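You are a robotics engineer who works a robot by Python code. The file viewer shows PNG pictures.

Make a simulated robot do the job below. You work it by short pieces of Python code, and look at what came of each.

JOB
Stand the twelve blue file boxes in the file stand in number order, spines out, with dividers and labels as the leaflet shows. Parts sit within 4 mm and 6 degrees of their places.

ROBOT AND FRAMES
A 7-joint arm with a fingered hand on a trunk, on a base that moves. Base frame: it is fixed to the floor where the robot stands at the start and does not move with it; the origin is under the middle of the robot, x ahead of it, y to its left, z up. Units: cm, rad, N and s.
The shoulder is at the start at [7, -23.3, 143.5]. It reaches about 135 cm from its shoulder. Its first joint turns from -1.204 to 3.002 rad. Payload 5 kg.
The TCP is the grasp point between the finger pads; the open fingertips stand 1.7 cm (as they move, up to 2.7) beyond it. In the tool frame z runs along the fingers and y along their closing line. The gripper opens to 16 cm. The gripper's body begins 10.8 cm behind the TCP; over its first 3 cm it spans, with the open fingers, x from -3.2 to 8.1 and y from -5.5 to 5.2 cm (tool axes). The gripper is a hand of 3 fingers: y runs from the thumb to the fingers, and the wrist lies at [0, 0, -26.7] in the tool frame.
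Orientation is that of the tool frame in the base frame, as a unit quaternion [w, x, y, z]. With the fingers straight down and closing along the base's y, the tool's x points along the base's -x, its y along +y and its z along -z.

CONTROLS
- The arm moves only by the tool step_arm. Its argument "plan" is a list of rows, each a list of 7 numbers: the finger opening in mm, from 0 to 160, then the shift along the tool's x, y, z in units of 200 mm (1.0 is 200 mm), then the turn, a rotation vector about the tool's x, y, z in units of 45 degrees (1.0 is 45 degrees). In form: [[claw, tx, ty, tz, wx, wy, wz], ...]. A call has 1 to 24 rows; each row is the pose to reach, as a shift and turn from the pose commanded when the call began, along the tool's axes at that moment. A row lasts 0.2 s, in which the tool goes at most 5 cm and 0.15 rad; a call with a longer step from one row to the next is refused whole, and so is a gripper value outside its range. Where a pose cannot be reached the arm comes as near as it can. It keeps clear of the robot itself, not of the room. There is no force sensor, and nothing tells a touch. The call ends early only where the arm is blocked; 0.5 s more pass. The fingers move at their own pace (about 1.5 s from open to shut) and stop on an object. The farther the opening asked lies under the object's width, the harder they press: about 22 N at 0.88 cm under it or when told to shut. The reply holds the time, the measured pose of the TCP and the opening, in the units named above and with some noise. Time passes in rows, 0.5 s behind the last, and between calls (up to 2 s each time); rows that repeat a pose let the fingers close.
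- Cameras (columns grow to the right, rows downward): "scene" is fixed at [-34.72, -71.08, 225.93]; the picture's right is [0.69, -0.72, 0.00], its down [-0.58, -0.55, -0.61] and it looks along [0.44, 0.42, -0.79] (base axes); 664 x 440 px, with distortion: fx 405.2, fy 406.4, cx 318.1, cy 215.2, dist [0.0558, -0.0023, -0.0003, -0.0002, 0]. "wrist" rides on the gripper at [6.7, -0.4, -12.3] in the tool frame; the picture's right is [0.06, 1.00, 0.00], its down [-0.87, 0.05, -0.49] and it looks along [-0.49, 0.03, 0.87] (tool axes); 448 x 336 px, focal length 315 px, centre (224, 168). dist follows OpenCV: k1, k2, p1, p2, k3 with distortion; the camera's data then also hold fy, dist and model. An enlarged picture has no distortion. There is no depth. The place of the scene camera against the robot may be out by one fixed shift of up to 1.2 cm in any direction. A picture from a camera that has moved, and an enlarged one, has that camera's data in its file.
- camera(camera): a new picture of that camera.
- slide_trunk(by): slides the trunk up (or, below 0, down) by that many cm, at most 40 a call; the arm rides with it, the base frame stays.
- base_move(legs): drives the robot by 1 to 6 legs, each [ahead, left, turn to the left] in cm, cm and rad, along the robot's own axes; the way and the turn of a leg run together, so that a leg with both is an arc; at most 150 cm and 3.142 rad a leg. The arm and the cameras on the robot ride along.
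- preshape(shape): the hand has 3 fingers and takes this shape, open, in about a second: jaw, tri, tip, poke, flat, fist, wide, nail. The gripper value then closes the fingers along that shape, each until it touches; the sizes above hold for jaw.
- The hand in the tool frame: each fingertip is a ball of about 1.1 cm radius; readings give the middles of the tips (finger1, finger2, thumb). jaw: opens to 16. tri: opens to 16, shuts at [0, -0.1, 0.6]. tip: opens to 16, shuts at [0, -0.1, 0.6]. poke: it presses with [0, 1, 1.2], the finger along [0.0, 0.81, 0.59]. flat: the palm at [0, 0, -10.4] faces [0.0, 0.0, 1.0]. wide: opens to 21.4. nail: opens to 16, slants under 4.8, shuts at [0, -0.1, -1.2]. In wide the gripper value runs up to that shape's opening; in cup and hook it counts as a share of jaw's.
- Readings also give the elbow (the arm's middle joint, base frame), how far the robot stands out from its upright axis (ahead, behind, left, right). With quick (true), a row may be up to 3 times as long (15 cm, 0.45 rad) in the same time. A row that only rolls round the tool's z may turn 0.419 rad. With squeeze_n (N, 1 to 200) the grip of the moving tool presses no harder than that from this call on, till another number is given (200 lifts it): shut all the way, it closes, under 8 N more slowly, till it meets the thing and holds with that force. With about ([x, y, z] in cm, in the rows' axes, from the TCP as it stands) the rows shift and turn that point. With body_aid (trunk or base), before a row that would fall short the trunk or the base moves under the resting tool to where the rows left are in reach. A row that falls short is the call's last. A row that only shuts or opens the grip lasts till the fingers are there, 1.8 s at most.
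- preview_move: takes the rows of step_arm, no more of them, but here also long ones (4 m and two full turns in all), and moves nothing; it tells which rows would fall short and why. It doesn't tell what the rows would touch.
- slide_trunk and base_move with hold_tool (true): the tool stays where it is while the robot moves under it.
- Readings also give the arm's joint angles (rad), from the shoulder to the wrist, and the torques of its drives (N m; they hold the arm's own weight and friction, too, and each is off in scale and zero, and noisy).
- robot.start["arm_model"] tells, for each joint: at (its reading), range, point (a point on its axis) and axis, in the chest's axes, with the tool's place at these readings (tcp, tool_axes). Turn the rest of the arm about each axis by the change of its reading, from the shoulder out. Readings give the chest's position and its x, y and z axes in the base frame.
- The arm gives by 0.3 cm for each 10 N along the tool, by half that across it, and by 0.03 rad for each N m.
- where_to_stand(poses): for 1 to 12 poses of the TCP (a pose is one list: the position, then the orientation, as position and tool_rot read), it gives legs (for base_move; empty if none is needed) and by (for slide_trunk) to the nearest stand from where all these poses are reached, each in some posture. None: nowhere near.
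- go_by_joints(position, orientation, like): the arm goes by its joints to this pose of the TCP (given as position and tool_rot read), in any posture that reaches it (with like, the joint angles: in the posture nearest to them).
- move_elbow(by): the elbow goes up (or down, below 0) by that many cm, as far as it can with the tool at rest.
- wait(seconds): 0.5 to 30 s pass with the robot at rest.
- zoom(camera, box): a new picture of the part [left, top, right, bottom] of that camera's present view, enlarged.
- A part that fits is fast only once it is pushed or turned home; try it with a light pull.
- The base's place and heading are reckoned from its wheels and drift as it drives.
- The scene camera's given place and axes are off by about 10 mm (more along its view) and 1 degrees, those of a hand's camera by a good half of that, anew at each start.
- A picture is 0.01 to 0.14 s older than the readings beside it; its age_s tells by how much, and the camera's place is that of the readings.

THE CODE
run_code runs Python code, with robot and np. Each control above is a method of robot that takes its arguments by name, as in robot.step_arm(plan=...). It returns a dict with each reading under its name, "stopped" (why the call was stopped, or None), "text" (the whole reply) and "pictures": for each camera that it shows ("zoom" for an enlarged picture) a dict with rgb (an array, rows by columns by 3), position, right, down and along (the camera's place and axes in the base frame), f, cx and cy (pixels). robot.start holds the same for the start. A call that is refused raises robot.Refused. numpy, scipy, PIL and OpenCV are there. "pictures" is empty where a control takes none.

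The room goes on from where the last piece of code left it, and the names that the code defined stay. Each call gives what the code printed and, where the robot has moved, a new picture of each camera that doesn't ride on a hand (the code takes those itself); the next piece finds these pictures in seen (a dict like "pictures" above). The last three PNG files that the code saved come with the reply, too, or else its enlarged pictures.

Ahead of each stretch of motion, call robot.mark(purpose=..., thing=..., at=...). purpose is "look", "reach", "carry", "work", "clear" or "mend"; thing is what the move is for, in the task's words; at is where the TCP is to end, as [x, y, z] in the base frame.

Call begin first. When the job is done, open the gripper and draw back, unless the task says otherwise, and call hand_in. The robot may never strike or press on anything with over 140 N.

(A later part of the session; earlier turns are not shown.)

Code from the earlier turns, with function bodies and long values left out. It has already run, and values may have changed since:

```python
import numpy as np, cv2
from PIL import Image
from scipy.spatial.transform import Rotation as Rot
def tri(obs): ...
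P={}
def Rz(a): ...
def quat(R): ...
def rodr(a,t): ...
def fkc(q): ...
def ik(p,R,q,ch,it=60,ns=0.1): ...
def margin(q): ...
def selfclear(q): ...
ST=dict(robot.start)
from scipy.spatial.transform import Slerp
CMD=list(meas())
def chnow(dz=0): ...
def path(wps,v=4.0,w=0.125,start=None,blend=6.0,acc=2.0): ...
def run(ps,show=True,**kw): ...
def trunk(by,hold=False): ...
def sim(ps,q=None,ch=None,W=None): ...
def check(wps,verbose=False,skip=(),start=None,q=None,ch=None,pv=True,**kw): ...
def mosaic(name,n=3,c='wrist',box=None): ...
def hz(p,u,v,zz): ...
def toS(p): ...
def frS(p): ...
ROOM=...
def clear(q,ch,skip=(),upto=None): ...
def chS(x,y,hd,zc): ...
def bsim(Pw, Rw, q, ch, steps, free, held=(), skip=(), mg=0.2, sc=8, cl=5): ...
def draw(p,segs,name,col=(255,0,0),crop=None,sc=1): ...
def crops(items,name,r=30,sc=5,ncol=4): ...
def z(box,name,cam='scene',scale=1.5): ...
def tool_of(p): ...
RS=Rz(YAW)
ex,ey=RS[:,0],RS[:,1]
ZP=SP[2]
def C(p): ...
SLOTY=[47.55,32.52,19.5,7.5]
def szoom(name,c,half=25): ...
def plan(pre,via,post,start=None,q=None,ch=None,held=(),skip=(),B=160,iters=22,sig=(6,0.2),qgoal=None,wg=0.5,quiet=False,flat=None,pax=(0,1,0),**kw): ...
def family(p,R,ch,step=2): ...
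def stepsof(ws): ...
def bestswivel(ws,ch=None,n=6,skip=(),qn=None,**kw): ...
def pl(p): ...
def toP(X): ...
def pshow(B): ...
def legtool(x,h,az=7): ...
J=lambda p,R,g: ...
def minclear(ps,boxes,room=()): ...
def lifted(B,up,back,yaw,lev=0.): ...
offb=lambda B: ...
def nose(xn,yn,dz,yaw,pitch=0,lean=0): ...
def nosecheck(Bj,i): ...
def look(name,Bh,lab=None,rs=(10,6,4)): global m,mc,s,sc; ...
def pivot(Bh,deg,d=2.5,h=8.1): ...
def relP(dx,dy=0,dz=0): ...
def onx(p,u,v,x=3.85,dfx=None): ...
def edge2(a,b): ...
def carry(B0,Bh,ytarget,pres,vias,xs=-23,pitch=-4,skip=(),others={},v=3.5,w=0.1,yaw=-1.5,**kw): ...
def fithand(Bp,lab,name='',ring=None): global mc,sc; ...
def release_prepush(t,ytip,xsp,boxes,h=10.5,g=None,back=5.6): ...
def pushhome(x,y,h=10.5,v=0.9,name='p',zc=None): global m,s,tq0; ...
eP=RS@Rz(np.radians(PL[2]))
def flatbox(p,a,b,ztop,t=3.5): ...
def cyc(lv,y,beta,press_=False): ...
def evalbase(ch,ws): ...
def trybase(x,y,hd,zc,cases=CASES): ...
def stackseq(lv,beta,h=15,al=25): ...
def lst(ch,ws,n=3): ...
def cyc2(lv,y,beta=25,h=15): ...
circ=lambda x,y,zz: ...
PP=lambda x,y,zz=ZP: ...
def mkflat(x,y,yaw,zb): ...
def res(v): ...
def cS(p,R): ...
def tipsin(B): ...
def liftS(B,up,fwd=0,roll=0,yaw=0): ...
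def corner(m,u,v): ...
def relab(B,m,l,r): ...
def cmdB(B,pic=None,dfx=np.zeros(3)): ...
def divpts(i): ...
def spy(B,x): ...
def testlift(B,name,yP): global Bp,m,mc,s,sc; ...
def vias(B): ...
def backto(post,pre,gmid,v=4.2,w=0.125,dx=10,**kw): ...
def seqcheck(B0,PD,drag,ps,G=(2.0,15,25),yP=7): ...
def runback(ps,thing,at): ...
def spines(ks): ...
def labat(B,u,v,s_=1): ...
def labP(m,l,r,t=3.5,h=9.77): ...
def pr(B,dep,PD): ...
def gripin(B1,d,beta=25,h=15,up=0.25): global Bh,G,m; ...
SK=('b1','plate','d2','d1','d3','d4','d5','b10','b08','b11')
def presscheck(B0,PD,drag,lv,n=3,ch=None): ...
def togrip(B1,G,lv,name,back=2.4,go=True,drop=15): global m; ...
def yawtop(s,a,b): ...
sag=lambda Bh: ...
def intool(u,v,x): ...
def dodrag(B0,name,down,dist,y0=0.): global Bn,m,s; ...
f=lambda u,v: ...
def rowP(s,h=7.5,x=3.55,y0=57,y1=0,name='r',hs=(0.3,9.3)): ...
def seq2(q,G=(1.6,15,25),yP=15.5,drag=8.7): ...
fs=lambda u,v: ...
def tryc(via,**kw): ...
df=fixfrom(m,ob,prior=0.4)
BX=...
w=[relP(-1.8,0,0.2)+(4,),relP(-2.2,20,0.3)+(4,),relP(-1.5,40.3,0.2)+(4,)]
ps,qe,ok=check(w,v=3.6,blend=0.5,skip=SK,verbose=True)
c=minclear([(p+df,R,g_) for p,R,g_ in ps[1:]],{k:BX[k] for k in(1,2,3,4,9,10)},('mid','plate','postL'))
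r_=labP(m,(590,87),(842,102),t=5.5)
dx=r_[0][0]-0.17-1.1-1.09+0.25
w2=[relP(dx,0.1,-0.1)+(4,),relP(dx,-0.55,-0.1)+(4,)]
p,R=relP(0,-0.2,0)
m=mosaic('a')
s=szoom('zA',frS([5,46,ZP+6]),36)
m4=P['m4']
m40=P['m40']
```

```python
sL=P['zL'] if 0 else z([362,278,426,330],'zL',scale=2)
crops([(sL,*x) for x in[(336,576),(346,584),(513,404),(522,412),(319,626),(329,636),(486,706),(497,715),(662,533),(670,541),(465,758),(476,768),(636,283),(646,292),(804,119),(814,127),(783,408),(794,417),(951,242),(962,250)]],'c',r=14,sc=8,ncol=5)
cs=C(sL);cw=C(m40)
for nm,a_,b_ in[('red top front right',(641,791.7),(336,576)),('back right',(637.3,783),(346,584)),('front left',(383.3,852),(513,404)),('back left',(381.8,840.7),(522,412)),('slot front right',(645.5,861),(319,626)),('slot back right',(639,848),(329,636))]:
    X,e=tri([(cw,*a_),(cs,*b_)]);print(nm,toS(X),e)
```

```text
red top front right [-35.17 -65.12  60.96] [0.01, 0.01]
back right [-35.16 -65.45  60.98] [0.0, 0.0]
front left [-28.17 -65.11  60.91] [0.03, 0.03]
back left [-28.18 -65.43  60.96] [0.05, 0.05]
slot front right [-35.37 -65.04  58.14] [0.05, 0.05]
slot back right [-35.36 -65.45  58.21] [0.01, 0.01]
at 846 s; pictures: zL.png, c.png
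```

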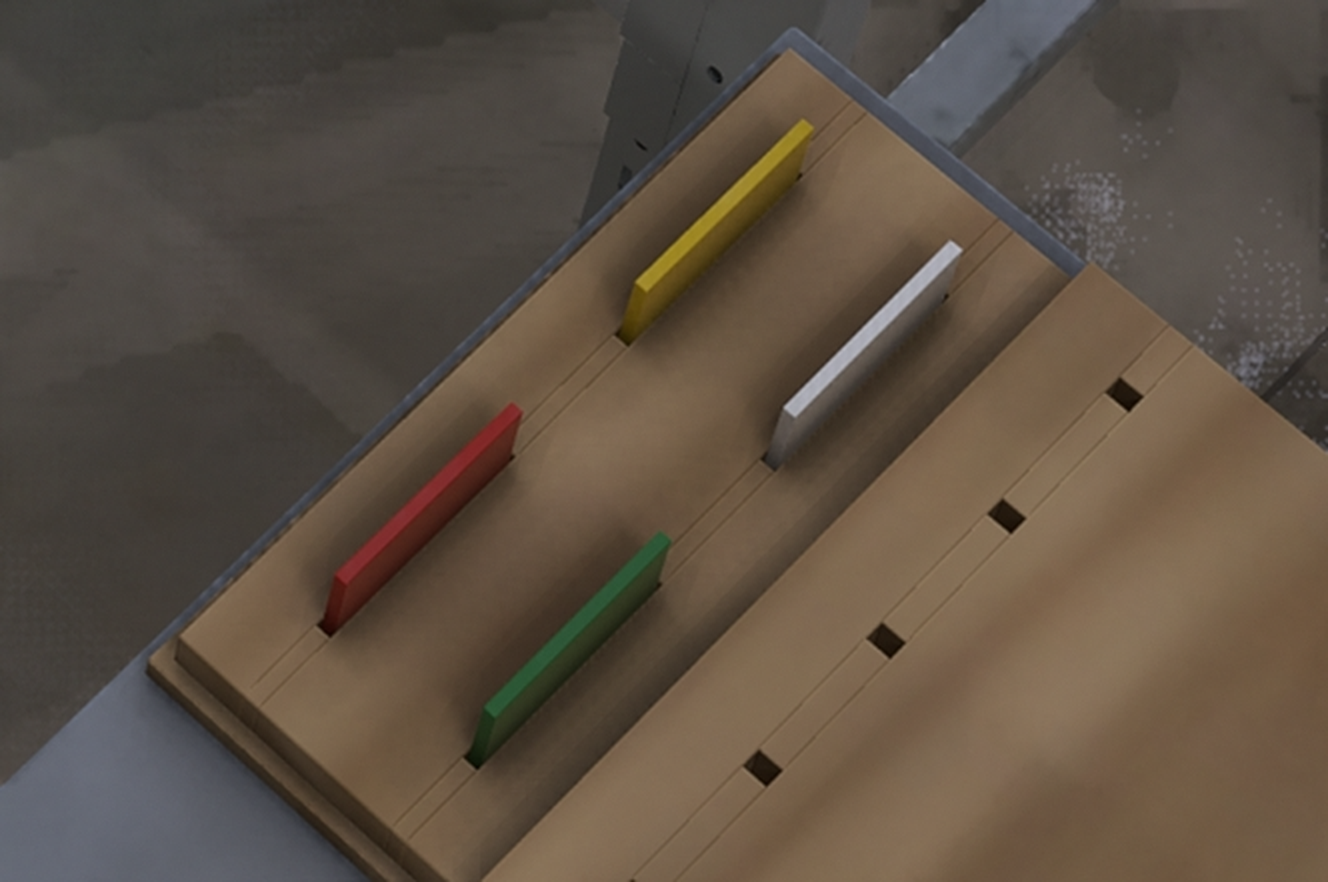

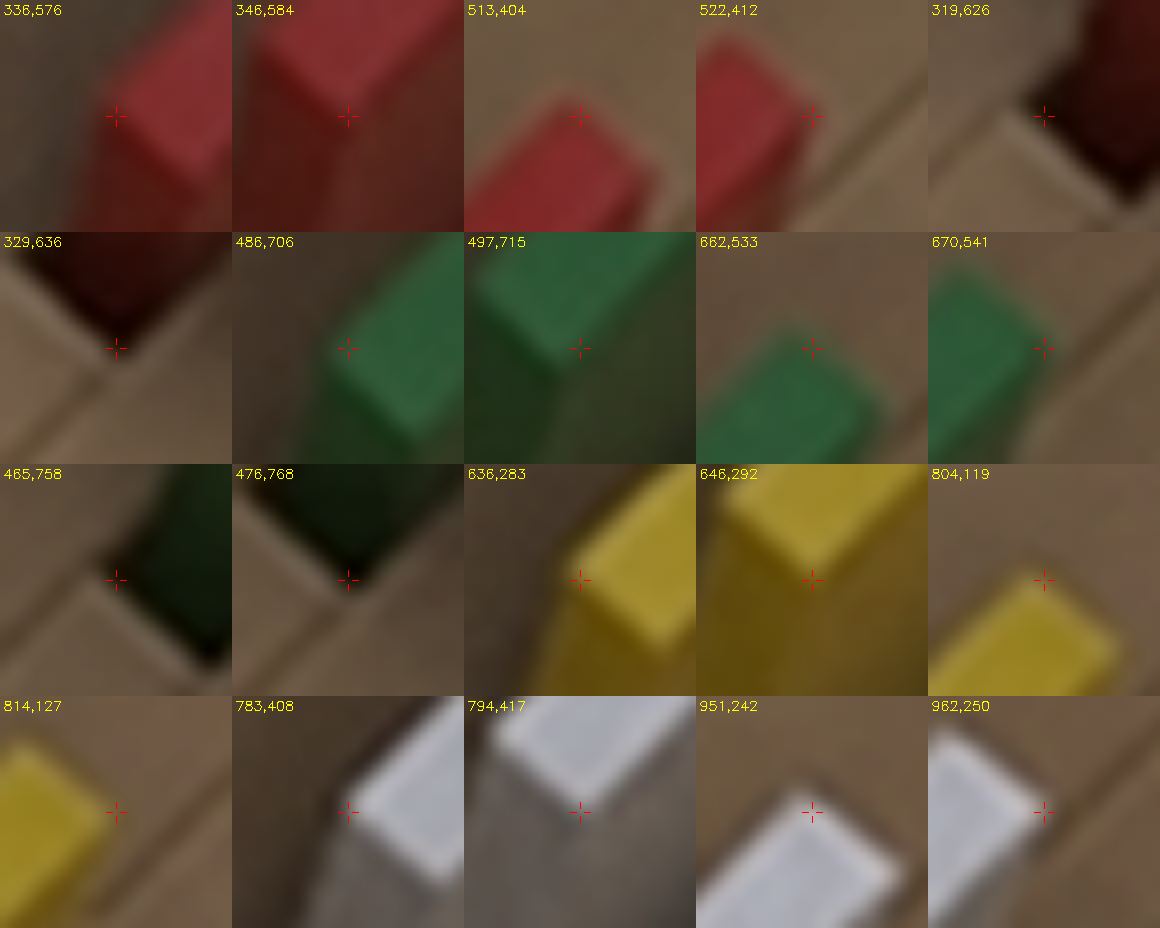

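```python
f_=lambda u,v:toS(hz(sL,u,v,60.96))
LS={}
for nm,pp in dict(red=[(334.5,574.5),(345,583.5),(512,401),(523,411.5)],yellow=[(633.5,282.5),(646,292.5),(802.5,117.5),(814,127)],green=[(483,706),(495,717.5),(660,530),(671.5,540)],white=[(782,408),(794,417.5),(949.5,239),(963,249.5)]).items():
    X=np.array([f_(*x) for x in pp]);LS[nm]=X.mean(0);d=X[2:].mean(0)-X[:2].mean(0);print(nm,X.mean(0),'len %.2f yaw %.2f thick %.2f'%(np.linalg.norm(d),np.degrees(np.arctan2(d[1],d[0])),(X[0]-X[1]+X[2]-X[3])[1]/2))
TT=np.array([0,-4.55,0.48]);FF=np.array([-1.5,4.4,0.6]);PH=0.75
def linhand(th=6,T=TT,F=FF,ph=PH):
    """label pose (top centre, axes a=into the face, b=left, c=up) in the tool frame"""
    b=(T-F)/np.linalg.norm(T-F);zz=np.array([0,0,1.]);zz=zz-b*(zz@b);zz/=np.linalg.norm(zz);up=np.cross(zz,b);t=np.radians(th)
    a=np.cos(t)*zz+np.sin(t)*up;c=np.cross(a,b);return ((T+F)/2+ph*c,np.c_[a,b,c])
def ltool(L,Lh):R=L[1]@Lh[1].T;return L[0]-R@Lh[0],R
def lof(p,R,Lh):return p+R@Lh[0],R@Lh[1]
def lhold(cS,yaw=0,da=0,dz=0,db=0):
    R=RS@Rz(np.radians(-90+yaw));return frS(cS)+R@[da,db,dz],R
def lstand(k,dz=0,dx=0,dy=0,roll=0,pitch=0,yaw=0,top=2.8):
    R=eP@Rz(np.radians(yaw))@rodr(np.array([0,1.,0]),np.radians(pitch))@rodr(np.array([1.,0,0]),np.radians(roll));return PP(1.5+dx,SLOTY[k]+dy,ZP+top+dz),R
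Lh0=linhand();print(Lh0)
ROOM['stack']=([-73,-91,0],[-41,-67,50]);ROOM['b12']=([-50,-114,60],[-17,-96,73]);ROOM['b1']=([3.6,1,92],[29.5,56,124.5])
for nm in('red','white'):
    ws=[ltool(lhold(LS[nm],da=-8,dz=1.5),Lh0),ltool(lhold(LS[nm]),Lh0),ltool(lhold(LS[nm],dz=5),Lh0)];print(nm);Qs=bestswivel(ws,n=7,skip=('holder',))
for k in(0,3):
    ws=[ltool(lstand(k,dz=4,dx=-8),Lh0),ltool(lstand(k),Lh0)];print(k);Qs=bestswivel(ws,n=4,skip=SK)
```

```text
red [-31.68 -65.24  60.96] len 6.98 yaw 0.06 thick 0.37
yellow [-19.73 -65.21  60.96] len 7.04 yaw 0.29 thick 0.40
green [-31.68 -70.23  60.96] len 6.96 yaw 0.10 thick 0.40
white [-19.73 -70.2   60.96] len 7.02 yaw 0.14 thick 0.41
(array([-0.01,  0.05,  0.46]), array([[ 0.11,  0.17,  0.98],
       [ 0.  , -0.99,  0.17],
       [ 0.99, -0.01, -0.1 ]]))
red
cost 0.2 [0.98 0.53 2.08 0.96 0.   0.73 0.36] m 0.43 self 17.6 clr 19.1 err 0.0 end [0.96 0.63 2.08 0.91 0.02 0.67 0.33]
cost 0.2 [0.89 0.5  1.88 0.94 0.34 0.7  0.64] m 0.51 self 17.1 clr 19.1 err 0.0 end [0.86 0.61 1.88 0.89 0.35 0.64 0.62]
cost 0.2 [ 1.06  0.58  2.29  0.94 -0.34  0.7   0.07] m 0.23 self 18.3 clr 19.1 err 0.0 end [ 1.04  0.69  2.28  0.9  -0.3   0.65  0.05]
cost 0.2 [0.78 0.5  1.67 0.88 0.67 0.62 0.92] m 0.44 self 17.0 clr 19.1 err 0.0 end [0.75 0.61 1.67 0.83 0.65 0.56 0.9 ]
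cost 0.2 [-0.17  1.13 -0.11  0.96 -0.08 -1.73 -2.72] m 0.27 self 23.3 clr 19.1 err 0.0 end [-0.3   1.16  0.03  0.91 -0.11 -1.62 -2.73]
cost 0.2 [0.67 0.53 1.44 0.79 0.95 0.47 1.18] m 0.32 self 17.3 clr 19.1 err 0.0 end [0.63 0.64 1.44 0.74 0.92 0.41 1.17]
cost 0.3 [-0.12  1.13 -0.07  0.92 -0.46 -1.72 -2.4 ] m 0.37 self 23.4 clr 19.1 err 0.0 end [-0.23  1.19  0.01  0.86 -0.51 -1.61 -2.38]
white
Traceback (most recent call last):
  File "code475", line 19, in <module>
    ws=[ltool(lhold(LS[nm],da=-8,dz=1.5),Lh0),ltool(lhold(LS[nm]),Lh0),ltool(lhold(LS[nm],dz=5),Lh0)];print(nm);Qs=bestswivel(ws,n=7,skip=('holder',))
                                                                                                                   ~~~~~~~~~~^^^^^^^^^^^^^^^^^^^^^^^^^
  File "code140", line 10, in bestswivel
    c,info,qe=bsim(np.tile(np.array([w[0] for w in ws]),(B,1,1)),np.tile(np.array([w[1] for w in ws]),(B,1,1,1)),Q,ch,stepsof(ws),[False]*len(ws),(),skip,**kw)
              ~~~~^^^^^^^^^^^^^^^^^^^^^^^^^^^^^^^^^^^^^^^^^^^^^^^^^^^^^^^^^^^^^^^^^^^^^^^^^^^^^^^^^^^^^^^^^^^^^^^^^^^^^^^^^^^^^^^^^^^^^^^^^^^^^^^^^^^^^^^^^^^^^
  File "code32", line 26, in bsim
    B,n=Pw.shape[:2];Pc=(Pw-ch[0])@ch[1];Rc=ch[1].T@Rw;q=np.broadcast_to(q,(B,7)).copy();cost=np.zeros(B);info=np.tile([9.,99,99,0],(B,1))
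                                                         ~~~~~~~~~~~~~~~^^^^^^^^^
ValueError: operands could not be broadcast together with remapped shapes [original->remapped]: (0,)  and requested shape (0,7)
at 846 s; pictures: none, as the robot has not moved
```

```python
ch=chnow();print('chest',toS(ch[0]),'shoulder',toS(ch[0]+ch[1]@np.array([6.63,-22.5,0.2])))
poses={nm:ltool(lhold(LS[nm]),Lh0) for nm in LS};poses.update({k:ltool(lstand(k),Lh0) for k in range(4)})
sh=ch[0]+ch[1]@np.array([6.63,-22.5,0.2])
for k,(p,R) in poses.items():w_=p+R@[0,0,-26.7];print(k,toS(w_).round(0),np.linalg.norm(w_-sh).round(1))
print(robot.where_to_stand(poses=[list(map(float,p))+list(map(float,quat(R))) for p,R in poses.values()])['text'])
```

```text
chest [-132.58   10.35  115.01] shoulder [-111.91   -0.73  115.09]
red [-31. -38.  64.] 102.7
yellow [-19. -38.  64.] 112.3
green [-31. -43.  64.] 104.6
white [-19. -43.  64.] 114.0
0 [-24.  49.  98.] 102.2
1 [-25.  34.  98.] 95.4
2 [-25.  21.  98.] 91.2
3 [-25.   9.  98.] 88.8
legs: [[15.0, -22.5, 0.0]]
by: -10.0
at 846 s; pictures: scene
```

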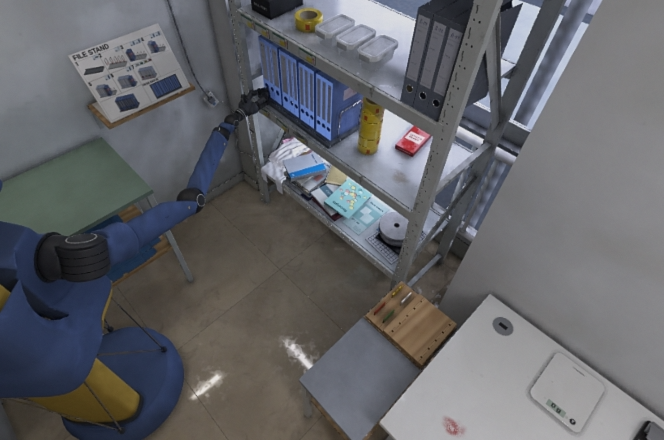

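```python
print({k:v for k,v in ST.items() if 'out' in k or 'base' in k or 'trunk' in k})
def lmid(k,nm,back=14):
    a=ltool(lhold(LS[nm],da=-10,dz=7),Lh0);b=ltool(lstand(k,dz=4,dx=-10),Lh0);sl=Slerp([0,1],Rot.from_matrix([a[1],b[1]]))
    return [a,((a[0]+b[0])/2-ex*back,sl(0.5).as_matrix()),b]
NM=['red','yellow','green','white']
def round_(ch,q=None,verbose=False):
    q=np.array(ST['joint angles']) if q is None else q
    wps=[relP(-8,0,2)]+lmid(0,'red')[1::-1]
    for k,nm in enumerate(NM):
        wps+=[ltool(lhold(LS[nm]),Lh0)]+lmid(k,nm)+[ltool(lstand(k),Lh0)]
        if k<3:wps+=[lmid(k,nm)[2]]+lmid(k+1,NM[k+1])[1::-1]
    q,e=ik(*CMD,q,ch,40)
    ps=path(wps,v=8,w=0.25,blend=0.1,acc=0);S_=sim(ps,q,ch);Q=np.array([x[0] for x in S_])
    print('err %.2f margin %.2f self %.1f q4 %.2f q5 %.2f..%.2f clr %s'%(max(x[1] for x in S_),min(margin(x) for x in Q),min(selfclear(x) for x in Q),Q[:,3].min(),Q[:,4].min(),Q[:,4].max(),min(clear(x,ch,('holder','b1','plate'),14) for x in Q[::2])),Q[-1].round(2));return ps,Q
ch=chnow()
for dx,dy,dz in[(0,0,-20),(0,0,-28),(0,0,-35),(12,0,0),(12,0,-15),(15,-8,-15),(20,-5,-10)]:
    print(dx,dy,dz,end=': ');_=round_((ch[0]+RS@[dx,dy,dz],ch[1]))
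```

```text
{'trunk travel left (down, up)': [-54.1, 39.9], 'stands out': [128.3, 28.0, 28.0, 71.1], "joints allow a turn about the tool's z of": [3.665, -6.283]}
0 0 -20: err 7.01 margin 0.00 self 1.4 q4 0.03 q5 0.49..1.47 clr (np.float64(3.3260497398280773), 'green', 6) [ 2.54  0.62 -2.57  0.76  1.47  2.01  1.1 ]
0 0 -28: err 6.89 margin 0.00 self 1.4 q4 0.03 q5 0.47..1.47 clr (np.float64(1.3586569764004768), 'green', 5) [ 2.47  0.61 -2.57  0.52  1.47  2.01  0.93]
0 0 -35: err 0.02 margin 0.00 self 11.1 q4 0.18 q5 0.46..1.47 clr (np.float64(-0.1442632994843045), 'green', 5) [ 1.14  0.41  0.5   1.34  0.46 -0.9   0.76]
12 0 0: err 0.03 margin 0.00 self 4.1 q4 0.26 q5 0.31..1.47 clr (np.float64(7.632059997296745), 'green', 7) [ 0.4   0.39  0.48  1.69  0.31 -0.77  1.35]
12 0 -15: err 0.00 margin 0.00 self 5.0 q4 0.74 q5 0.37..1.47 clr (np.float64(4.049478758604092), 'green', 5) [ 0.6   0.42  0.47  1.74  0.37 -0.97  1.16]
15 -8 -15: err 0.00 margin 0.00 self 2.3 q4 1.03 q5 0.62..1.47 clr (np.float64(5.772889040647627), 'green', 5) [ 0.65  0.33  0.35  1.76  0.62 -0.94  0.96]
20 -5 -10: err 0.00 margin 0.00 self 0.4 q4 1.07 q5 0.62..1.47 clr (np.float64(5.666178534714756), 'green', 5) [ 0.46  0.39  0.33  1.89  0.62 -0.98  1.1 ]
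at 846 s; pictures: none, as the robot has not moved
```

```python
import time
def lseq(ks=(0,3)):
    wps=[]
    for k in ks:
        nm=NM[k];md=lmid(k,nm,10)
        wps+=[ltool(lhold(LS[nm]),Lh0)]+md+[ltool(lstand(k),Lh0)]+[md[2]]+lmid(k,NM[min(k+1,3)] if k else 'white',10)[1::-1]
    return wps
WS=lseq();STP=stepsof(WS);WP=np.array([w[0] for w in WS]);WR=np.array([w[1] for w in WS])
def lscore(x,y,hd,zc):
    ch=chS(x,y,hd,zc);Q=family(WS[0][0],WS[0][1],ch,step=2)
    if len(Q)==0:return (99,)
    B=len(Q);c,info,qe=bsim(np.tile(WP,(B,1,1)),np.tile(WR,(B,1,1,1)),Q,ch,STP,[False]*len(WS),(),('holder','b1','plate'),mg=0.3,sc=10,cl=6)
    i=np.argmin(c);return c[i],Q[i].round(2),info[i].round(2)
t0=time.time();res_=[]
for x,y,hd,zc in[(-133,10,45,95),(-120,10,45,105),(-120,10,45,115),(-110,10,45,115),(-110,5,45,105),(-115,10,20,115),(-115,10,20,100),(-105,10,20,115),(-105,10,0,115),(-115,10,0,105),(-120,10,65,105),(-110,5,65,105),(-110,5,65,120),(-105,5,45,125)]:
    r=lscore(x,y,hd,zc);print((x,y,hd,zc),'%.1f'%r[0],*r[1:])
print(time.time()-t0)
```

```text
(-133, 10, 45, 95) 30.1 [ 1.47  0.74  2.33  1.14 -0.65  0.4  -0.35] [ 0.12  6.49 12.2   0.04]
(-120, 10, 45, 105) 53.5 [ 0.28  0.43  1.2   1.29  1.15 -0.09  1.15] [ 0.19  1.91 -0.03  0.01]
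(-120, 10, 45, 115) 63.5 [ 0.2   0.46  1.1   1.07  1.22 -0.12  1.42] [0.01 2.17 5.88 0.31]
(-110, 10, 45, 115) 109.4 [-0.01  0.34  1.06  1.33  1.29 -0.29  1.4 ] [0.01 0.2  7.65 0.01]
(-110, 5, 45, 105) 151.4 [ 0.19  0.25  1.21  1.6   1.18 -0.15  1.05] [ 0.06 -2.77  0.55  0.01]
(-115, 10, 20, 115) 171.5 [ 0.43  1.15 -1.05  1.28  0.35 -1.88 -2.96] [-0.3  12.43 12.17  0.71]
(-115, 10, 20, 100) 204.2 [ 0.49  0.21  0.68  1.4   1.25 -0.07  1.03] [-0.11 -2.47  4.9   0.01]
(-105, 10, 20, 115) 281.4 [ 0.15  0.3   0.43  1.35  1.46 -0.31  1.37] [-0.15 -2.8  11.75  0.01]
(-105, 10, 0, 115) 241.3 [ 0.77  0.93 -1.33  1.39 -0.12 -1.96 -2.6 ] [-0.39  7.67 12.17  0.11]
(-115, 10, 0, 105) 167.2 [ 0.91  0.87 -1.25  1.29 -0.28 -1.94 -2.65] [-0.28  6.68 12.17  0.05]
(-120, 10, 65, 105) 24.9 [ 0.97  0.97  2.54  1.35 -0.33  0.26  0.09] [-0.17  8.55  8.39  0.03]
(-110, 5, 65, 105) 54.1 [ 1.06  0.88  2.52  1.64 -0.37  0.1   0.19] [-0.02  6.32 12.17  0.02]
(-110, 5, 65, 120) 70.2 [ 0.65  0.64  2.55  1.39 -0.06  0.31  0.54] [-0.07  6.68 10.05  0.01]
(-105, 5, 45, 125) 192.8 [-0.1   0.28  0.89  1.24  1.41 -0.34  1.61] [-0.12 -0.67 12.18  0.01]
5.978142023086548
at 846 s; pictures: none, as the robot has not moved
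```

```python
def fam(ch,key):
    p,R=poses[key];Q=family(p,R,ch,step=1);out=[]
    for q in Q:
        a,Rr,pts,axs=fkc(q);e=toS(ch[0]+ch[1]@pts[3]);cl=clear(q,ch,('holder','b1','plate'),12)[0]
        if margin(q)>0.2 and selfclear(q)>8 and cl>4 and q[3]>0.4 and abs(q[5])<1.4:out.append((q,e,selfclear(q),cl))
    return sorted(out,key=lambda t:t[0][2])
def showf(ch,keys=('red','white',0,3)):
    for k in keys:
        o=fam(ch,k);print('  ',k,len(o))
        for i in ([0,len(o)//2,len(o)-1] if o else []):print('      ',o[i][0].round(2),o[i][1].round(0),'self %.0f clr %.0f'%o[i][2:])
for cand in[(-133,10,45.5,92),(-122,10,45.5,100),(-122,10,65,105)]:
    print(cand);showf(chS(*cand))
```

```text
(-133, 10, 45.5, 92)
   red 14
       [ 0.47  0.68  1.03  1.04  1.24 -0.1   1.11] [-70. -13.  56.] self 18 clr 30
       [1.11 0.56 1.77 1.22 0.26 0.48 0.33] [-59.   4.  71.] self 18 clr 32
       [ 1.58  0.77  2.35  1.17 -0.73  0.34 -0.44] [-55.  -3.  90.] self 21 clr 32
   white 13
       [ 0.75  1.32 -0.98  0.41 -0.75 -1.3  -2.3 ] [-64. -30.  82.] self 24 clr 22
       [1.05 0.88 1.69 0.55 0.51 0.78 0.58] [-59. -13.  76.] self 22 clr 24
       [ 1.2   0.91  2.27  0.56 -0.46  0.79 -0.36] [-58. -13.  79.] self 22 clr 24
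   0 21
       [ 1.9   0.55 -2.22  0.8  -0.66 -0.75 -2.39] [-59.  14. 106.] self 17 clr 28
       [ 1.24  0.36 -0.34  0.8   0.67 -0.72  1.49] [-62.  22.  78.] self 15 clr 16
       [ 1.88 -0.06  2.3   0.87 -0.29  0.08 -0.85] [-74.  37. 107.] self 11 clr 18
   3 27
       [ 0.98  1.26 -0.66  1.42 -0.2  -0.94  2.76] [-61. -26.  84.] self 24 clr 28
       [ 0.86  0.5   0.42  1.41  0.31 -0.88  1.16] [-64.   6.  63.] self 16 clr 28
       [ 2.22  0.22  2.33  1.42 -0.07 -0.52 -1.18] [-69.  20. 123.] self 12 clr 33
(-122, 10, 45.5, 100)
   red 12
       [ 0.29  0.48  1.17  1.31  1.19 -0.13  1.09] [-68. -11.  55.] self 15 clr 30
       [0.93 0.43 1.82 1.43 0.31 0.32 0.49] [-54.   8.  70.] self 15 clr 31
       [ 1.39  0.65  2.31  1.41 -0.52  0.27 -0.09] [-45.   3.  90.] self 19 clr 30
   white 16
       [ 0.03  1.36 -0.35  0.72 -1.26 -1.37 -1.69] [-59. -37.  88.] self 25 clr 17
       [0.8  0.65 1.62 0.94 0.64 0.46 0.77] [-53.  -6.  71.] self 18 clr 22
       [ 1.25  0.79  2.32  0.97 -0.49  0.51 -0.22] [-46.  -6.  86.] self 21 clr 23
   0 13
       [ 1.37  0.8  -1.31  1.27  0.1  -1.29  2.76] [-45.   1.  93.] self 20 clr 22
       [ 1.07  0.56 -0.73  1.2   0.84 -1.07  1.71] [-49.  10.  80.] self 17 clr 24
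       [ 1.    0.04  0.18  1.2   0.82 -0.48  0.87] [-63.  31.  73.] self 10 clr 7
   3 25
       [ 0.38  1.27 -0.18  1.73 -0.02 -1.1   2.67] [-55. -32.  86.] self 24 clr 26
       [ 0.55  0.51  0.39  1.72  0.37 -0.98  1.31] [-60.  -2.  61.] self 15 clr 27
       [ 2.2   0.12  2.35  1.73 -0.18 -0.75 -1.03] [-61.  25. 131.] self 11 clr 31
(-122, 10, 65, 105)
   red 19
       [ 0.57  1.59 -2.2   1.15 -1.22 -0.32 -0.68] [-47. -18. 103.] self 25 clr 25
       [-0.19  0.56  1.46  1.14  1.26 -0.37  1.38] [-71. -15.  60.] self 16 clr 29
       [0.75 0.83 2.35 1.31 0.04 0.32 0.37] [-49.   9.  77.] self 20 clr 29
   white 32
       [ 0.25  1.35 -2.19  0.57 -1.04  0.1  -0.88] [-48. -15.  90.] self 25 clr 20
       [-0.63  0.9   0.76  0.61  0.98 -1.2   2.36] [-64. -28.  77.] self 21 clr 19
       [0.45 0.96 2.33 0.82 0.35 0.55 0.6 ] [-50.  -4.  78.] self 22 clr 22
   0 28
       [ 2.05  1.16 -2.3   1.41 -0.81 -1.19 -2.24] [-42.   6. 115.] self 23 clr 26
       [ 0.65  0.69 -0.01  1.39  0.94 -0.89  1.32] [-53.  18.  73.] self 18 clr 22
       [ 1.97  0.11  2.34  1.45 -0.47 -0.32 -0.72] [-68.  50. 124.] self 12 clr 18
   3 34
       [ 2.69  2.21 -2.23  1.8   0.11 -1.01  2.24] [-60. -24.  77.] self 22 clr 27
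       [ 0.25  0.56  0.97  1.8   0.16 -0.95  1.37] [-62.   5.  61.] self 16 clr 28
       [ 2.72  0.74  2.25  1.8  -0.16 -0.95 -1.66] [-54.   6. 141.] self 19 clr 31
at 846 s; pictures: none, as the robot has not moved
```

```python
QH=np.array([0.95,0.65,1.6,1.0,0.6,0.5,0.6]);QS=np.array([1.0,0.35,0.25,1.15,0.45,-0.75,1.15])
LSK=('holder','b1','plate','b08','b10','b11','stack','b12','d1','d2','d3','d4','d5')
def legs(ch,q,start):
    out=[]
    for k,nm in enumerate(NM):
        g=ltool(lhold(LS[nm]),Lh0);md=lmid(k,nm,8)
        if k:
            wps,qe,c=plan([lmid(k-1,nm)[2]],[md[1]],[md[0],g],start=start,q=q,ch=ch,skip=LSK,qgoal=QH,wg=0.6,cl=5,sc=10,sig=(5,0.2),iters=20)
            ps,q,ok=check(wps,start=start,q=q,ch=ch,skip=LSK,v=4.2,blend=2.5)
        start=g;t=ltool(lstand(k),Lh0)
        wps,qe,c=plan([ltool(lhold(LS[nm],dz=4),Lh0)],[md[1]],[md[2],t],start=start,q=q,ch=ch,skip=LSK,qgoal=QS,wg=0.3,cl=5,sc=10,sig=(5,0.2),iters=20)
        ps,q,ok=check(wps,start=start,q=q,ch=ch,skip=LSK,v=4.2,blend=2.5);start=t
ch2=chnow(-26);q,e=ik(*poses['red'],QH,ch2,60);print(q.round(2),e);legs(ch2,q,None)
```

```text
[0.93 0.58 1.5  1.18 0.66 0.36 0.61] 2.441300157524112e-06
cost 2.9 margin 0.52 self 12.4 clr 4.9 err 0.0 qend [ 1.29  0.2   0.09  0.77  0.71 -0.48  1.06]
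  via [-19. -21.  92.] az -1 dn 10 y_z 0.57
rows 36 min self 12.0 margin 0.52 err 0.000 clr 4 green 5 qend [ 1.3   0.17  0.16  0.77  0.71 -0.44  1.  ]
cost 3.4 margin 0.35 self 12.0 clr 3.2 err 0.1 qend [1.05 0.82 1.44 0.6  0.78 0.66 0.8 ]
  via [-11.  -8.  92.] az 16 dn -11 y_z 0.68
rows 37 min self 12.1 margin 0.52 err 0.000 clr 4 green 5 qend [1.05 0.82 1.44 0.6  0.78 0.66 0.8 ]
cost 2.5 margin 0.41 self 11.7 clr 4.9 err 0.2 qend [ 1.17  0.18  0.41  1.12  0.62 -0.56  0.75]
  via [-11. -17.  91.] az -6 dn 3 y_z 0.36
rows 31 min self 11.4 margin 0.48 err 0.000 clr 4 green 5 qend [ 1.19  0.15  0.47  1.12  0.61 -0.53  0.69]
cost 2.6 margin 0.42 self 11.2 clr 3.1 err 0.0 qend [0.7  0.7  1.31 1.04 0.94 0.17 0.88]
  via [-11.  -5.  91.] az -22 dn -15 y_z 0.13
rows 32 min self 11.2 margin 0.44 err 0.000 clr 4 green 5 qend [0.7  0.69 1.31 1.04 0.94 0.17 0.88]
cost 2.1 margin 0.51 self 12.0 clr 5.9 err 0.0 qend [ 1.15  0.19  0.62  1.29  0.51 -0.66  0.6 ]
  via [-12. -16.  88.] az -33 dn -1 y_z 0.12
rows 30 min self 12.0 margin 0.52 err 0.000 clr 7 green 5 qend [ 1.15  0.19  0.62  1.29  0.51 -0.66  0.6 ]
cost 2.5 margin 0.19 self 11.8 clr 5.0 err 0.1 qend [1.06 0.94 1.52 0.44 0.72 0.73 0.77]
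  via [-10. -19.  89.] az -17 dn -22 y_z 0.29
rows 29 min self 11.8 margin 0.41 err 0.000 clr 7 green 5 qend [1.06 0.94 1.52 0.44 0.71 0.74 0.76]
cost 2.1 margin 0.27 self 13.0 clr 5.0 err 0.5 qend [ 1.12  0.26  0.73  1.38  0.39 -0.79  0.59]
  via [-10. -22.  88.] az -26 dn -6 y_z 0.19
rows 26 min self 12.8 margin 0.43 err 0.000 clr 8 stool 14 qend [ 1.15  0.23  0.78  1.38  0.4  -0.77  0.52]
at 846 s; pictures: none, as the robot has not moved
```

```python
def legs(ch,QH,QS):
    q,e=ik(*poses['red'],QH,ch,60);start=None;rowsN=0
    for k,nm in enumerate(NM):
        g=ltool(lhold(LS[nm]),Lh0);md=lmid(k,nm,8)
        if k:
            wps,qe,c=plan([lmid(k-1,nm)[2]],[md[1]],[md[0],g],start=start,q=q,ch=ch,skip=LSK,qgoal=QH,wg=0.4,cl=6,sc=10,sig=(4,0.15),iters=16,quiet=True)
            ps,q,ok=check(wps,start=start,q=q,ch=ch,skip=LSK,v=4.2,blend=2.5)
        start=g;t=ltool(lstand(k),Lh0)
        wps,qe,c=plan([ltool(lhold(LS[nm],dz=4),Lh0)],[md[1]],[md[2],t],start=start,q=q,ch=ch,skip=LSK,qgoal=QS,wg=0.2,cl=6,sc=10,sig=(4,0.15),iters=16,quiet=True)
        ps,q,ok=check(wps,start=start,q=q,ch=ch,skip=LSK,v=4.2,blend=2.5);start=t
for cand,QH,QS in[((-123,7,62,105),[0.4,0.7,1.85,1.2,0.7,0.1,0.85],[0.6,0.5,0.6,1.5,0.5,-0.8,1.1]),((-124,5,45.5,100),[0.7,0.55,1.6,1.15,0.7,0.3,0.8],[0.8,0.4,0.3,1.4,0.5,-0.8,1.2])]:
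    print(cand);legs(chS(*cand),np.array(QH),np.array(QS))
```

```text
(-123, 7, 62, 105)
rows 37 min self 11.4 margin 0.38 err 0.000 clr 5 green 5 qend [ 0.84  0.31  0.34  1.3   0.81 -0.53  0.92]
rows 35 min self 11.4 margin 0.18 err 0.000 clr 6 green 5 qend [0.17 0.79 1.48 0.75 1.17 0.   1.38]
rows 31 min self 11.2 margin 0.29 err 0.000 clr 11 mid 14 qend [ 0.69  0.35  0.52  1.55  0.69 -0.69  0.89]
rows 32 min self 11.7 margin 0.24 err 0.000 clr 7 stool 14 qend [ 0.02  0.59  1.59  1.13  1.1  -0.15  1.25]
rows 30 min self 12.1 margin 0.35 err 0.000 clr 8 stool 14 qend [ 0.56  0.41  0.69  1.69  0.52 -0.82  0.96]
rows 29 min self 12.6 margin 0.28 err 0.000 clr 7 stool 14 qend [0.16 0.86 1.61 0.64 1.08 0.1  1.37]
rows 26 min self 12.9 margin 0.38 err 0.000 clr 8 stool 14 qend [ 0.48  0.45  0.9   1.76  0.26 -0.9   1.09]
(-124, 5, 45.5, 100)
rows 36 min self 8.8 margin 0.38 err 0.000 clr 7 green 5 qend [ 1.08  0.04  0.16  1.01  0.82 -0.41  0.95]
rows 36 min self 8.9 margin 0.19 err 0.000 clr 7 green 5 qend [0.6  0.62 1.11 0.88 1.18 0.13 1.19]
rows 32 min self 8.9 margin 0.28 err 0.000 clr 11 mid 14 qend [ 0.93  0.11  0.27  1.34  0.74 -0.58  0.83]
rows 33 min self 9.0 margin 0.20 err 0.000 clr 7 stool 14 qend [ 0.35  0.5   1.19  1.26  1.15 -0.08  1.09]
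rows 30 min self 9.5 margin 0.30 err 0.000 clr 8 stool 14 qend [ 0.83  0.17  0.4   1.53  0.62 -0.72  0.81]
rows 29 min self 9.6 margin 0.21 err 0.000 clr 7 stool 14 qend [0.57 0.69 1.12 0.79 1.15 0.11 1.24]
rows 26 min self 10.4 margin 0.31 err 0.000 clr 8 stool 14 qend [ 0.77  0.23  0.55  1.64  0.46 -0.84  0.85]
at 846 s; pictures: none, as the robot has not moved
```

```python
QH=np.array([0.9,0.58,1.5,1.18,0.7,0.36,0.65]);QS=np.array([1.0,0.35,0.25,1.15,0.45,-0.75,1.15])
a=ltool(lhold(LS['red'],da=-9,dz=3+26),Lh0)+(84,)
pre=[relP(-2.0,0,0.3)+(4,),relP(-10,-2,1.5)+(10,)]
sl=Slerp([0,1],Rot.from_matrix([pre[-1][1],a[1]]))
wps,qe,c=plan(pre,[((pre[-1][0]+a[0])/2-ex*6,sl(0.5).as_matrix(),60)],[a],skip=LSK,qgoal=QH,wg=0.8,cl=6,sc=10,sig=(5,0.2),iters=25)
ps,qe,ok=check(wps,skip=LSK,v=4.2,blend=2.5,verbose=True)
minclear([(p+df,R,g_) for p,R,g_ in ps[1:]],{1:BX[1],3:BX[3],6:BX[6]},('mid','plate','postL','postR'))
print('after trunk',clear(qe,chnow(-26),LSK))
```

```text
cost 4.1 margin 0.16 self 10.2 clr 12.6 err 0.1 qend [ 0.58  0.61  0.96  1.2   1.3  -0.05  0.94]
  via [-43.   5. 139.] az -21 dn -26 y_z -0.89
0 [86. 74. 96.] [ 0.99  0.32 -0.18  0.72  0.47 -0.13  1.81] e 0.00 self 13.5 elb [14. 49. 89.] clr 9 mid 14
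3 [76. 72. 99.] [ 0.76  0.35 -0.16  1.19  0.55 -0.34  1.74] e 0.00 self 12.4 elb [ 9. 43. 79.] clr 16 green 8
6 [ 69.  65. 106.] [ 0.63  0.36 -0.05  1.49  0.59 -0.38  1.86] e 0.00 self 12.0 elb [ 6. 39. 75.] clr 16 green 9
9 [ 62.  58. 113.] [ 0.55  0.34  0.04  1.73  0.62 -0.41  1.98] e 0.00 self 11.4 elb [ 3. 37. 72.] clr 17 green 10
12 [ 55.  50. 120.] [ 0.53  0.31  0.13  1.93  0.67 -0.44  2.08] e 0.00 self 10.7 elb [ 2. 38. 71.] clr 19 green 9
15 [ 48.  43. 127.] [ 0.57  0.26  0.19  2.1   0.73 -0.5   2.14] e 0.00 self 10.2 elb [ 2. 41. 71.] clr 20 green 9
18 [ 41.  36. 134.] [ 0.68  0.22  0.25  2.24  0.83 -0.58  2.14] e 0.00 self 10.2 elb [ 4. 46. 75.] clr 19 green 7
21 [ 37.  28. 136.] [ 0.81  0.18  0.33  2.33  0.97 -0.68  1.92] e 0.00 self 10.6 elb [ 7. 50. 80.] clr 14 green 5
24 [ 38.  18. 128.] [ 0.84  0.18  0.48  2.32  1.14 -0.71  1.49] e 0.00 self 11.0 elb [ 8. 50. 81.] clr 14 green 5
27 [ 39.   8. 121.] [ 0.83  0.23  0.61  2.24  1.23 -0.66  1.18] e 0.00 self 11.7 elb [ 9. 48. 81.] clr 17 green 5
30 [ 40.  -1. 113.] [ 0.77  0.3   0.73  2.1   1.27 -0.56  1.  ] e 0.00 self 12.6 elb [10. 42. 79.] clr 22 green 5
33 [ 41. -11. 105.] [ 0.69  0.38  0.83  1.89  1.28 -0.43  0.92] e 0.00 self 13.6 elb [ 9. 36. 77.] clr 28 green 5
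36 [ 42. -21.  98.] [ 0.61  0.48  0.9   1.61  1.28 -0.26  0.9 ] e 0.00 self 15.0 elb [ 9. 29. 77.] clr 31 mid 14
39 [ 43. -29.  91.] [ 0.58  0.6   0.95  1.24  1.31 -0.07  0.94] e 0.00 self 16.9 elb [10. 23. 79.] clr 24 mid 12
40 [ 43. -30.  90.] [ 0.58  0.61  0.95  1.2   1.31 -0.06  0.95] e 0.00 self 17.2 elb [10. 22. 79.] clr 23 mid 12
rows 41 min self 10.1 margin 0.16 err 0.000 clr 9 mid 14 qend [ 0.58  0.61  0.95  1.2   1.31 -0.06  0.95]
every row is in reach
{1: (3.7, 0, 8), 3: (5.0, 0, 9), 6: (16.5, 0, 12), 'mid': (3.1, 0, 11), 'plate': (2.1, 0, 10), 'postL': (4.1, 0, 18), 'postR': (20.7, 39, 20)}
after trunk (np.float64(7.945578202884118), 'stool', 18)
at 846 s; pictures: scene
```

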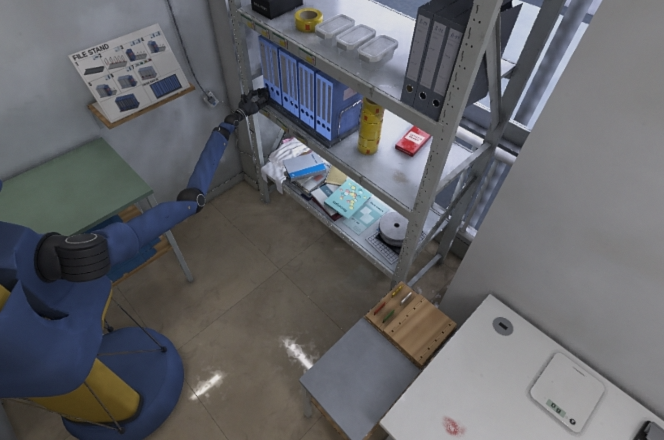

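```python
pre=[relP(-2.0,0,0.3)+(4,),relP(-12,-6,1.5)+(60,),relP(-17,-14,1.5)+(84,)]
ps,q1,ok=check(pre,skip=LSK,v=4.0,blend=2)
minclear([(p+df,R,g_) for p,R,g_ in ps[1:]],{1:BX[1],3:BX[3]},('mid','plate','postL'))
q2,e=ik(a[0],a[1],QH,chnow(),60);print(q2.round(2),e);ch=chnow()
for u in np.linspace(0,1,11):
    q=q1+(q2-q1)*u;A,Rr,pts,axs=fkc(q);print(toS(ch[0]+ch[1]@A).round(0),'elb',toS(ch[0]+ch[1]@pts[3]).round(0),'self %.1f'%selfclear(q),clear(q,ch,LSK))
```

```text
rows 8 min self 12.8 margin 0.68 err 0.000 clr 9 mid 14 qend [ 0.53  0.45 -0.1   1.53  0.55 -0.5   1.71]
every row is in reach
{1: (3.3, 0, 8), 3: (4.3, 0, 9), 'mid': (2.9, 0, 11), 'plate': (1.8, 0, 10), 'postL': (4.2, 0, 19)}
[0.96 0.45 1.4  1.32 0.75 0.36 0.58] 2.6058294732856273e-06
[-14.  38.  97.] elb [-74.   3.  73.] self 13.2 (np.float64(11.704274621473235), 'mid', 18)
[ -9.  28. 105.] elb [-73.   3.  75.] self 13.6 (np.float64(14.251839063770817), 'mid', 17)
[ -7.  16. 112.] elb [-72.   4.  76.] self 13.9 (np.float64(17.545022408501872), 'mid', 17)
[ -6.   4. 116.] elb [-70.   5.  78.] self 14.3 (np.float64(14.636506565660639), 'upper', 18)
[ -6.  -8. 118.] elb [-69.   5.  79.] self 14.6 (np.float64(12.816545898065648), 'upper', 18)
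[ -9. -20. 118.] elb [-68.   6.  81.] self 14.9 (np.float64(13.704942866708075), 'upper', 18)
[-12. -31. 115.] elb [-67.   6.  82.] self 15.2 (np.float64(17.26096935631365), 'upper', 18)
[-16. -40. 111.] elb [-66.   7.  84.] self 15.4 (np.float64(14.484849482038179), 'postR', 18)
[-21. -47. 105.] elb [-65.   7.  85.] self 15.7 (np.float64(16.152621534789205), 'postR', 18)
[-26. -53.  98.] elb [-64.   8.  86.] self 15.9 (np.float64(19.974596597917134), 'postR', 17)
[-32. -56.  90.] elb [-64.   8.  88.] self 16.0 (np.float64(23.142310860514574), 'mid', 15)
at 846 s; pictures: scene
```

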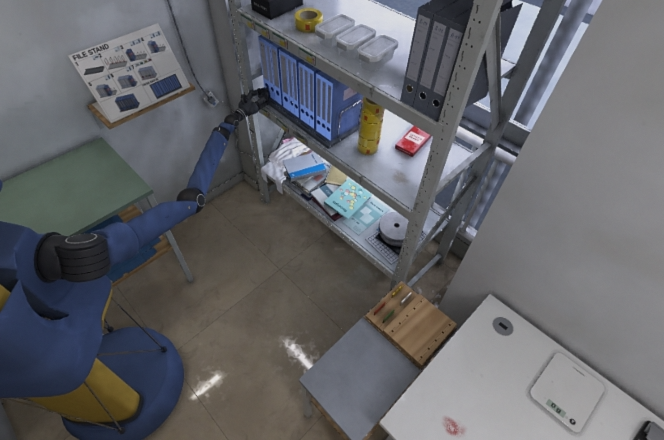

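```python
pre=[relP(-2.0,0,0.3)+(4,),relP(-10,-3,1.5)+(10,)]
def mids(A,B,us,back,gs,up=0):
    sl=Slerp([0,1],Rot.from_matrix([A[1],B[1]]));return [(A[0]*(1-u)+B[0]*u+(-ex*back+[0,0,up])*np.sin(np.pi*u),sl(u).as_matrix(),g) for u,g in zip(us,gs)]
best=None
for sg in((1.2,0.3),(2,0.3)):
    wps,qe,c=plan(pre,mids(pre[-1],a,(0.35,0.72),3,(45,84),up=6),[a],skip=LSK,qgoal=QH,wg=0.5,cl=6,sc=10,sig=sg,iters=25,mg=0.3)
    ps,qe,ok=check(wps,skip=LSK,v=4.2,blend=2.5)
    if best is None or c<best[0]:best=(c,wps)
ps,qe,ok=check(best[1],skip=LSK,v=4.2,blend=2.5,verbose=True)
```

```text
cost 2.9 margin 0.52 self 9.7 clr 7.7 err 0.1 qend [0.86 0.48 1.28 1.29 0.91 0.28 0.69]
  via [-19.  11. 103.] az 6 dn 27 y_z 0.02
  via [-25. -28.  98.] az -5 dn -3 y_z 0.22
rows 36 min self 9.6 margin 0.52 err 0.000 clr 9 mid 14 qend [0.87 0.48 1.29 1.29 0.91 0.28 0.69]
every row is in reach
cost 2.9 margin 0.48 self 9.8 clr 8.8 err 0.1 qend [0.89 0.47 1.31 1.3  0.87 0.3  0.67]
  via [-21.   7. 110.] az 4 dn 24 y_z 0.10
  via [-24. -27. 100.] az -7 dn -4 y_z 0.27
rows 36 min self 9.7 margin 0.50 err 0.000 clr 9 mid 14 qend [0.9  0.47 1.33 1.3  0.85 0.31 0.65]
every row is in reach
0 [86. 74. 96.] [ 0.98  0.32 -0.18  0.72  0.47 -0.13  1.81] e 0.00 self 13.4 elb [14. 49. 89.] clr 9 mid 14
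3 [76. 71. 98.] [ 0.74  0.37 -0.16  1.22  0.53 -0.41  1.71] e 0.00 self 12.8 elb [10. 41. 79.] clr 17 green 8
6 [ 71.  60. 101.] [ 0.61  0.47 -0.04  1.54  0.48 -0.76  1.65] e 0.00 self 14.0 elb [ 8. 33. 76.] clr 23 green 9
9 [ 66.  49. 105.] [ 0.53  0.54  0.14  1.76  0.34 -1.09  1.64] e 0.00 self 15.1 elb [ 7. 27. 76.] clr 30 mid 14
12 [ 62.  38. 108.] [ 0.54  0.5   0.41  1.9   0.11 -1.38  1.58] e 0.00 self 14.7 elb [ 7. 28. 75.] clr 33 upper 14
15 [ 58.  26. 108.] [ 0.53  0.43  0.66  1.98 -0.01 -1.43  1.42] e 0.00 self 13.7 elb [ 5. 30. 73.] clr 35 green 5
18 [ 56.  14. 105.] [ 0.52  0.29  0.99  2.01 -0.25 -1.17  1.29] e 0.00 self 11.1 elb [ 1. 36. 70.] clr 29 green 5
21 [ 54.   2. 102.] [ 0.49  0.27  1.27  1.96 -0.52 -0.86  1.31] e 0.00 self 10.8 elb [-1. 34. 69.] clr 31 green 5
24 [51. -7. 99.] [ 0.5   0.23  1.3   1.92 -0.19 -0.7   1.04] e 0.00 self 9.9 elb [-2. 36. 68.] clr 29 green 5
27 [ 49. -14.  96.] [ 0.6   0.21  1.25  1.85  0.3  -0.49  0.71] e 0.00 self 10.0 elb [ 1. 40. 71.] clr 25 green 5
30 [ 46. -21.  93.] [ 0.72  0.27  1.25  1.68  0.58 -0.17  0.58] e 0.00 self 11.8 elb [ 7. 41. 76.] clr 24 green 5
33 [ 44. -28.  91.] [0.85 0.4  1.3  1.42 0.79 0.19 0.61] e 0.00 self 14.8 elb [13. 37. 83.] clr 25 mid 14
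35 [ 43. -30.  90.] [0.9  0.47 1.33 1.3  0.85 0.31 0.65] e 0.00 self 16.0 elb [16. 35. 86.] clr 24 mid 13
rows 36 min self 9.7 margin 0.50 err 0.000 clr 9 mid 14 qend [0.9  0.47 1.33 1.3  0.85 0.31 0.65]
every row is in reach
at 846 s; pictures: scene
```

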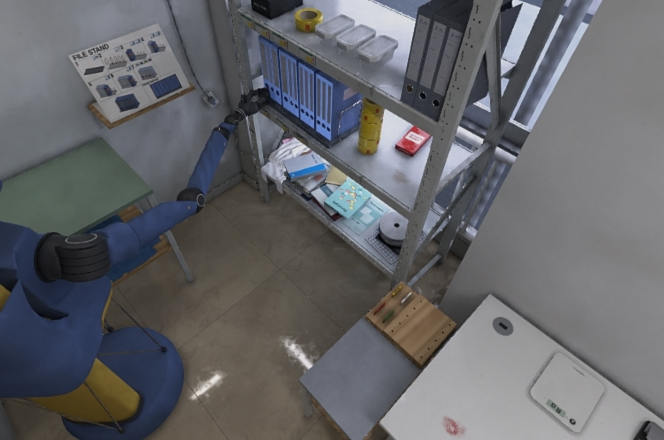

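```python
minclear([(p+df,R,g_) for p,R,g_ in ps[1:]],{1:BX[1],3:BX[3],6:BX[6]},('mid','plate','postL','postR','upper'))
robot.mark(purpose='clear',thing='file box A-01',at=list(map(float,ps[4][0])))
if ok:
    run(ps[:12],show=False);robot.mark(purpose='reach',thing='label 01-03',at=list(map(float,poses['red'][0])));good=run(ps[12:])
    print(clear(np.array(ST['joint angles']),chnow(-26),LSK),selfclear(np.array(ST['joint angles'])))
    sA=z([250,50,370,150],'zA',scale=2);Image.fromarray(rowP(sA,y0=58,y1=-2)).save('r.png')
```

```text
{1: (3.8, 0, 8), 3: (5.0, 0, 9), 6: (14.3, 5, 0), 'mid': (3.1, 0, 11), 'plate': (2.1, 0, 10), 'postL': (4.4, 0, 18), 'postR': (20.7, 31, 18), 'upper': (26.2, 12, 0)}
t 854.0 pos [ 42.9  -30.19  90.21] err [ 0.04 -0.12  0.2 ] [-0.07  0.07  0.19] open 8.4 elbow [15.68, 35.42, 86.13] q [0.91 0.45 1.33 1.34 0.83 0.3  0.62]
(np.float64(8.8922377658863), 'stool', 18) 15.783191541921983
at 854 s; pictures: scene, zA.png, r.png
```

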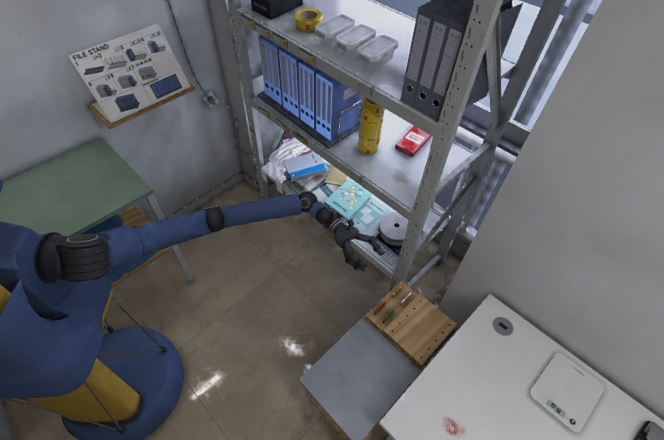

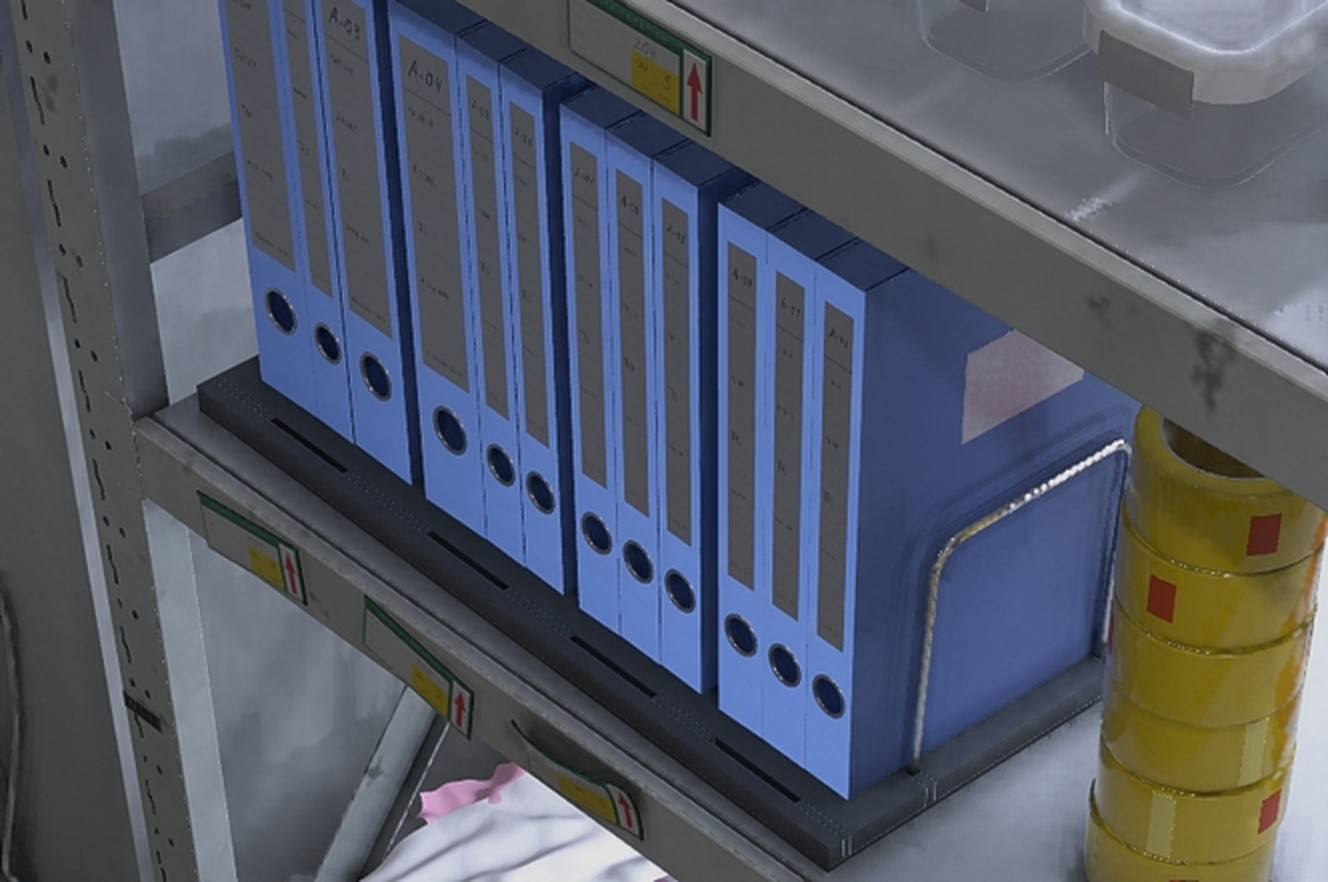

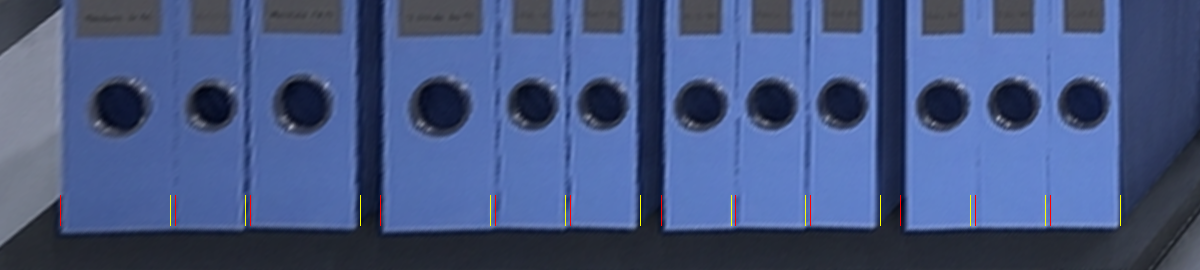

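```python
r=trunk(-26);m=mosaic('a');print(toS(tool_of(m)[0]),toS(CMD[0]),ST['fingertips'])
def lpts(L,h=2.8,t=0.4,ln=7.0):
    f=lambda a,b,c:L[0]+L[1]@np.array([a,b,c]);return [[f(-t/2,ln/2,0),f(-t/2,-ln/2,0),f(t/2,-ln/2,0),f(t/2,ln/2,0),f(-t/2,ln/2,0),f(-t/2,ln/2,-h),f(-t/2,-ln/2,-h),f(-t/2,-ln/2,0)]]
draw(m,sum([lpts(lhold(LS[n])) for n in NM],[]),'a',col=(0,255,255))
```

```text
t 857.9 pos [42.79, -30.31, 64.16] open 8.4 elbow [15.56, 35.09, 59.98] q [0.91 0.45 1.33 1.34 0.83 0.3  0.63] stop None
[-31.43 -55.85  64.23] [-31.72 -55.91  63.96] [[1.49, 5.13, 0.63], [-1.55, 5.39, 0.76], [-0.02, -5.42, 0.56]]
at 858 s; pictures: scene, a.png
```

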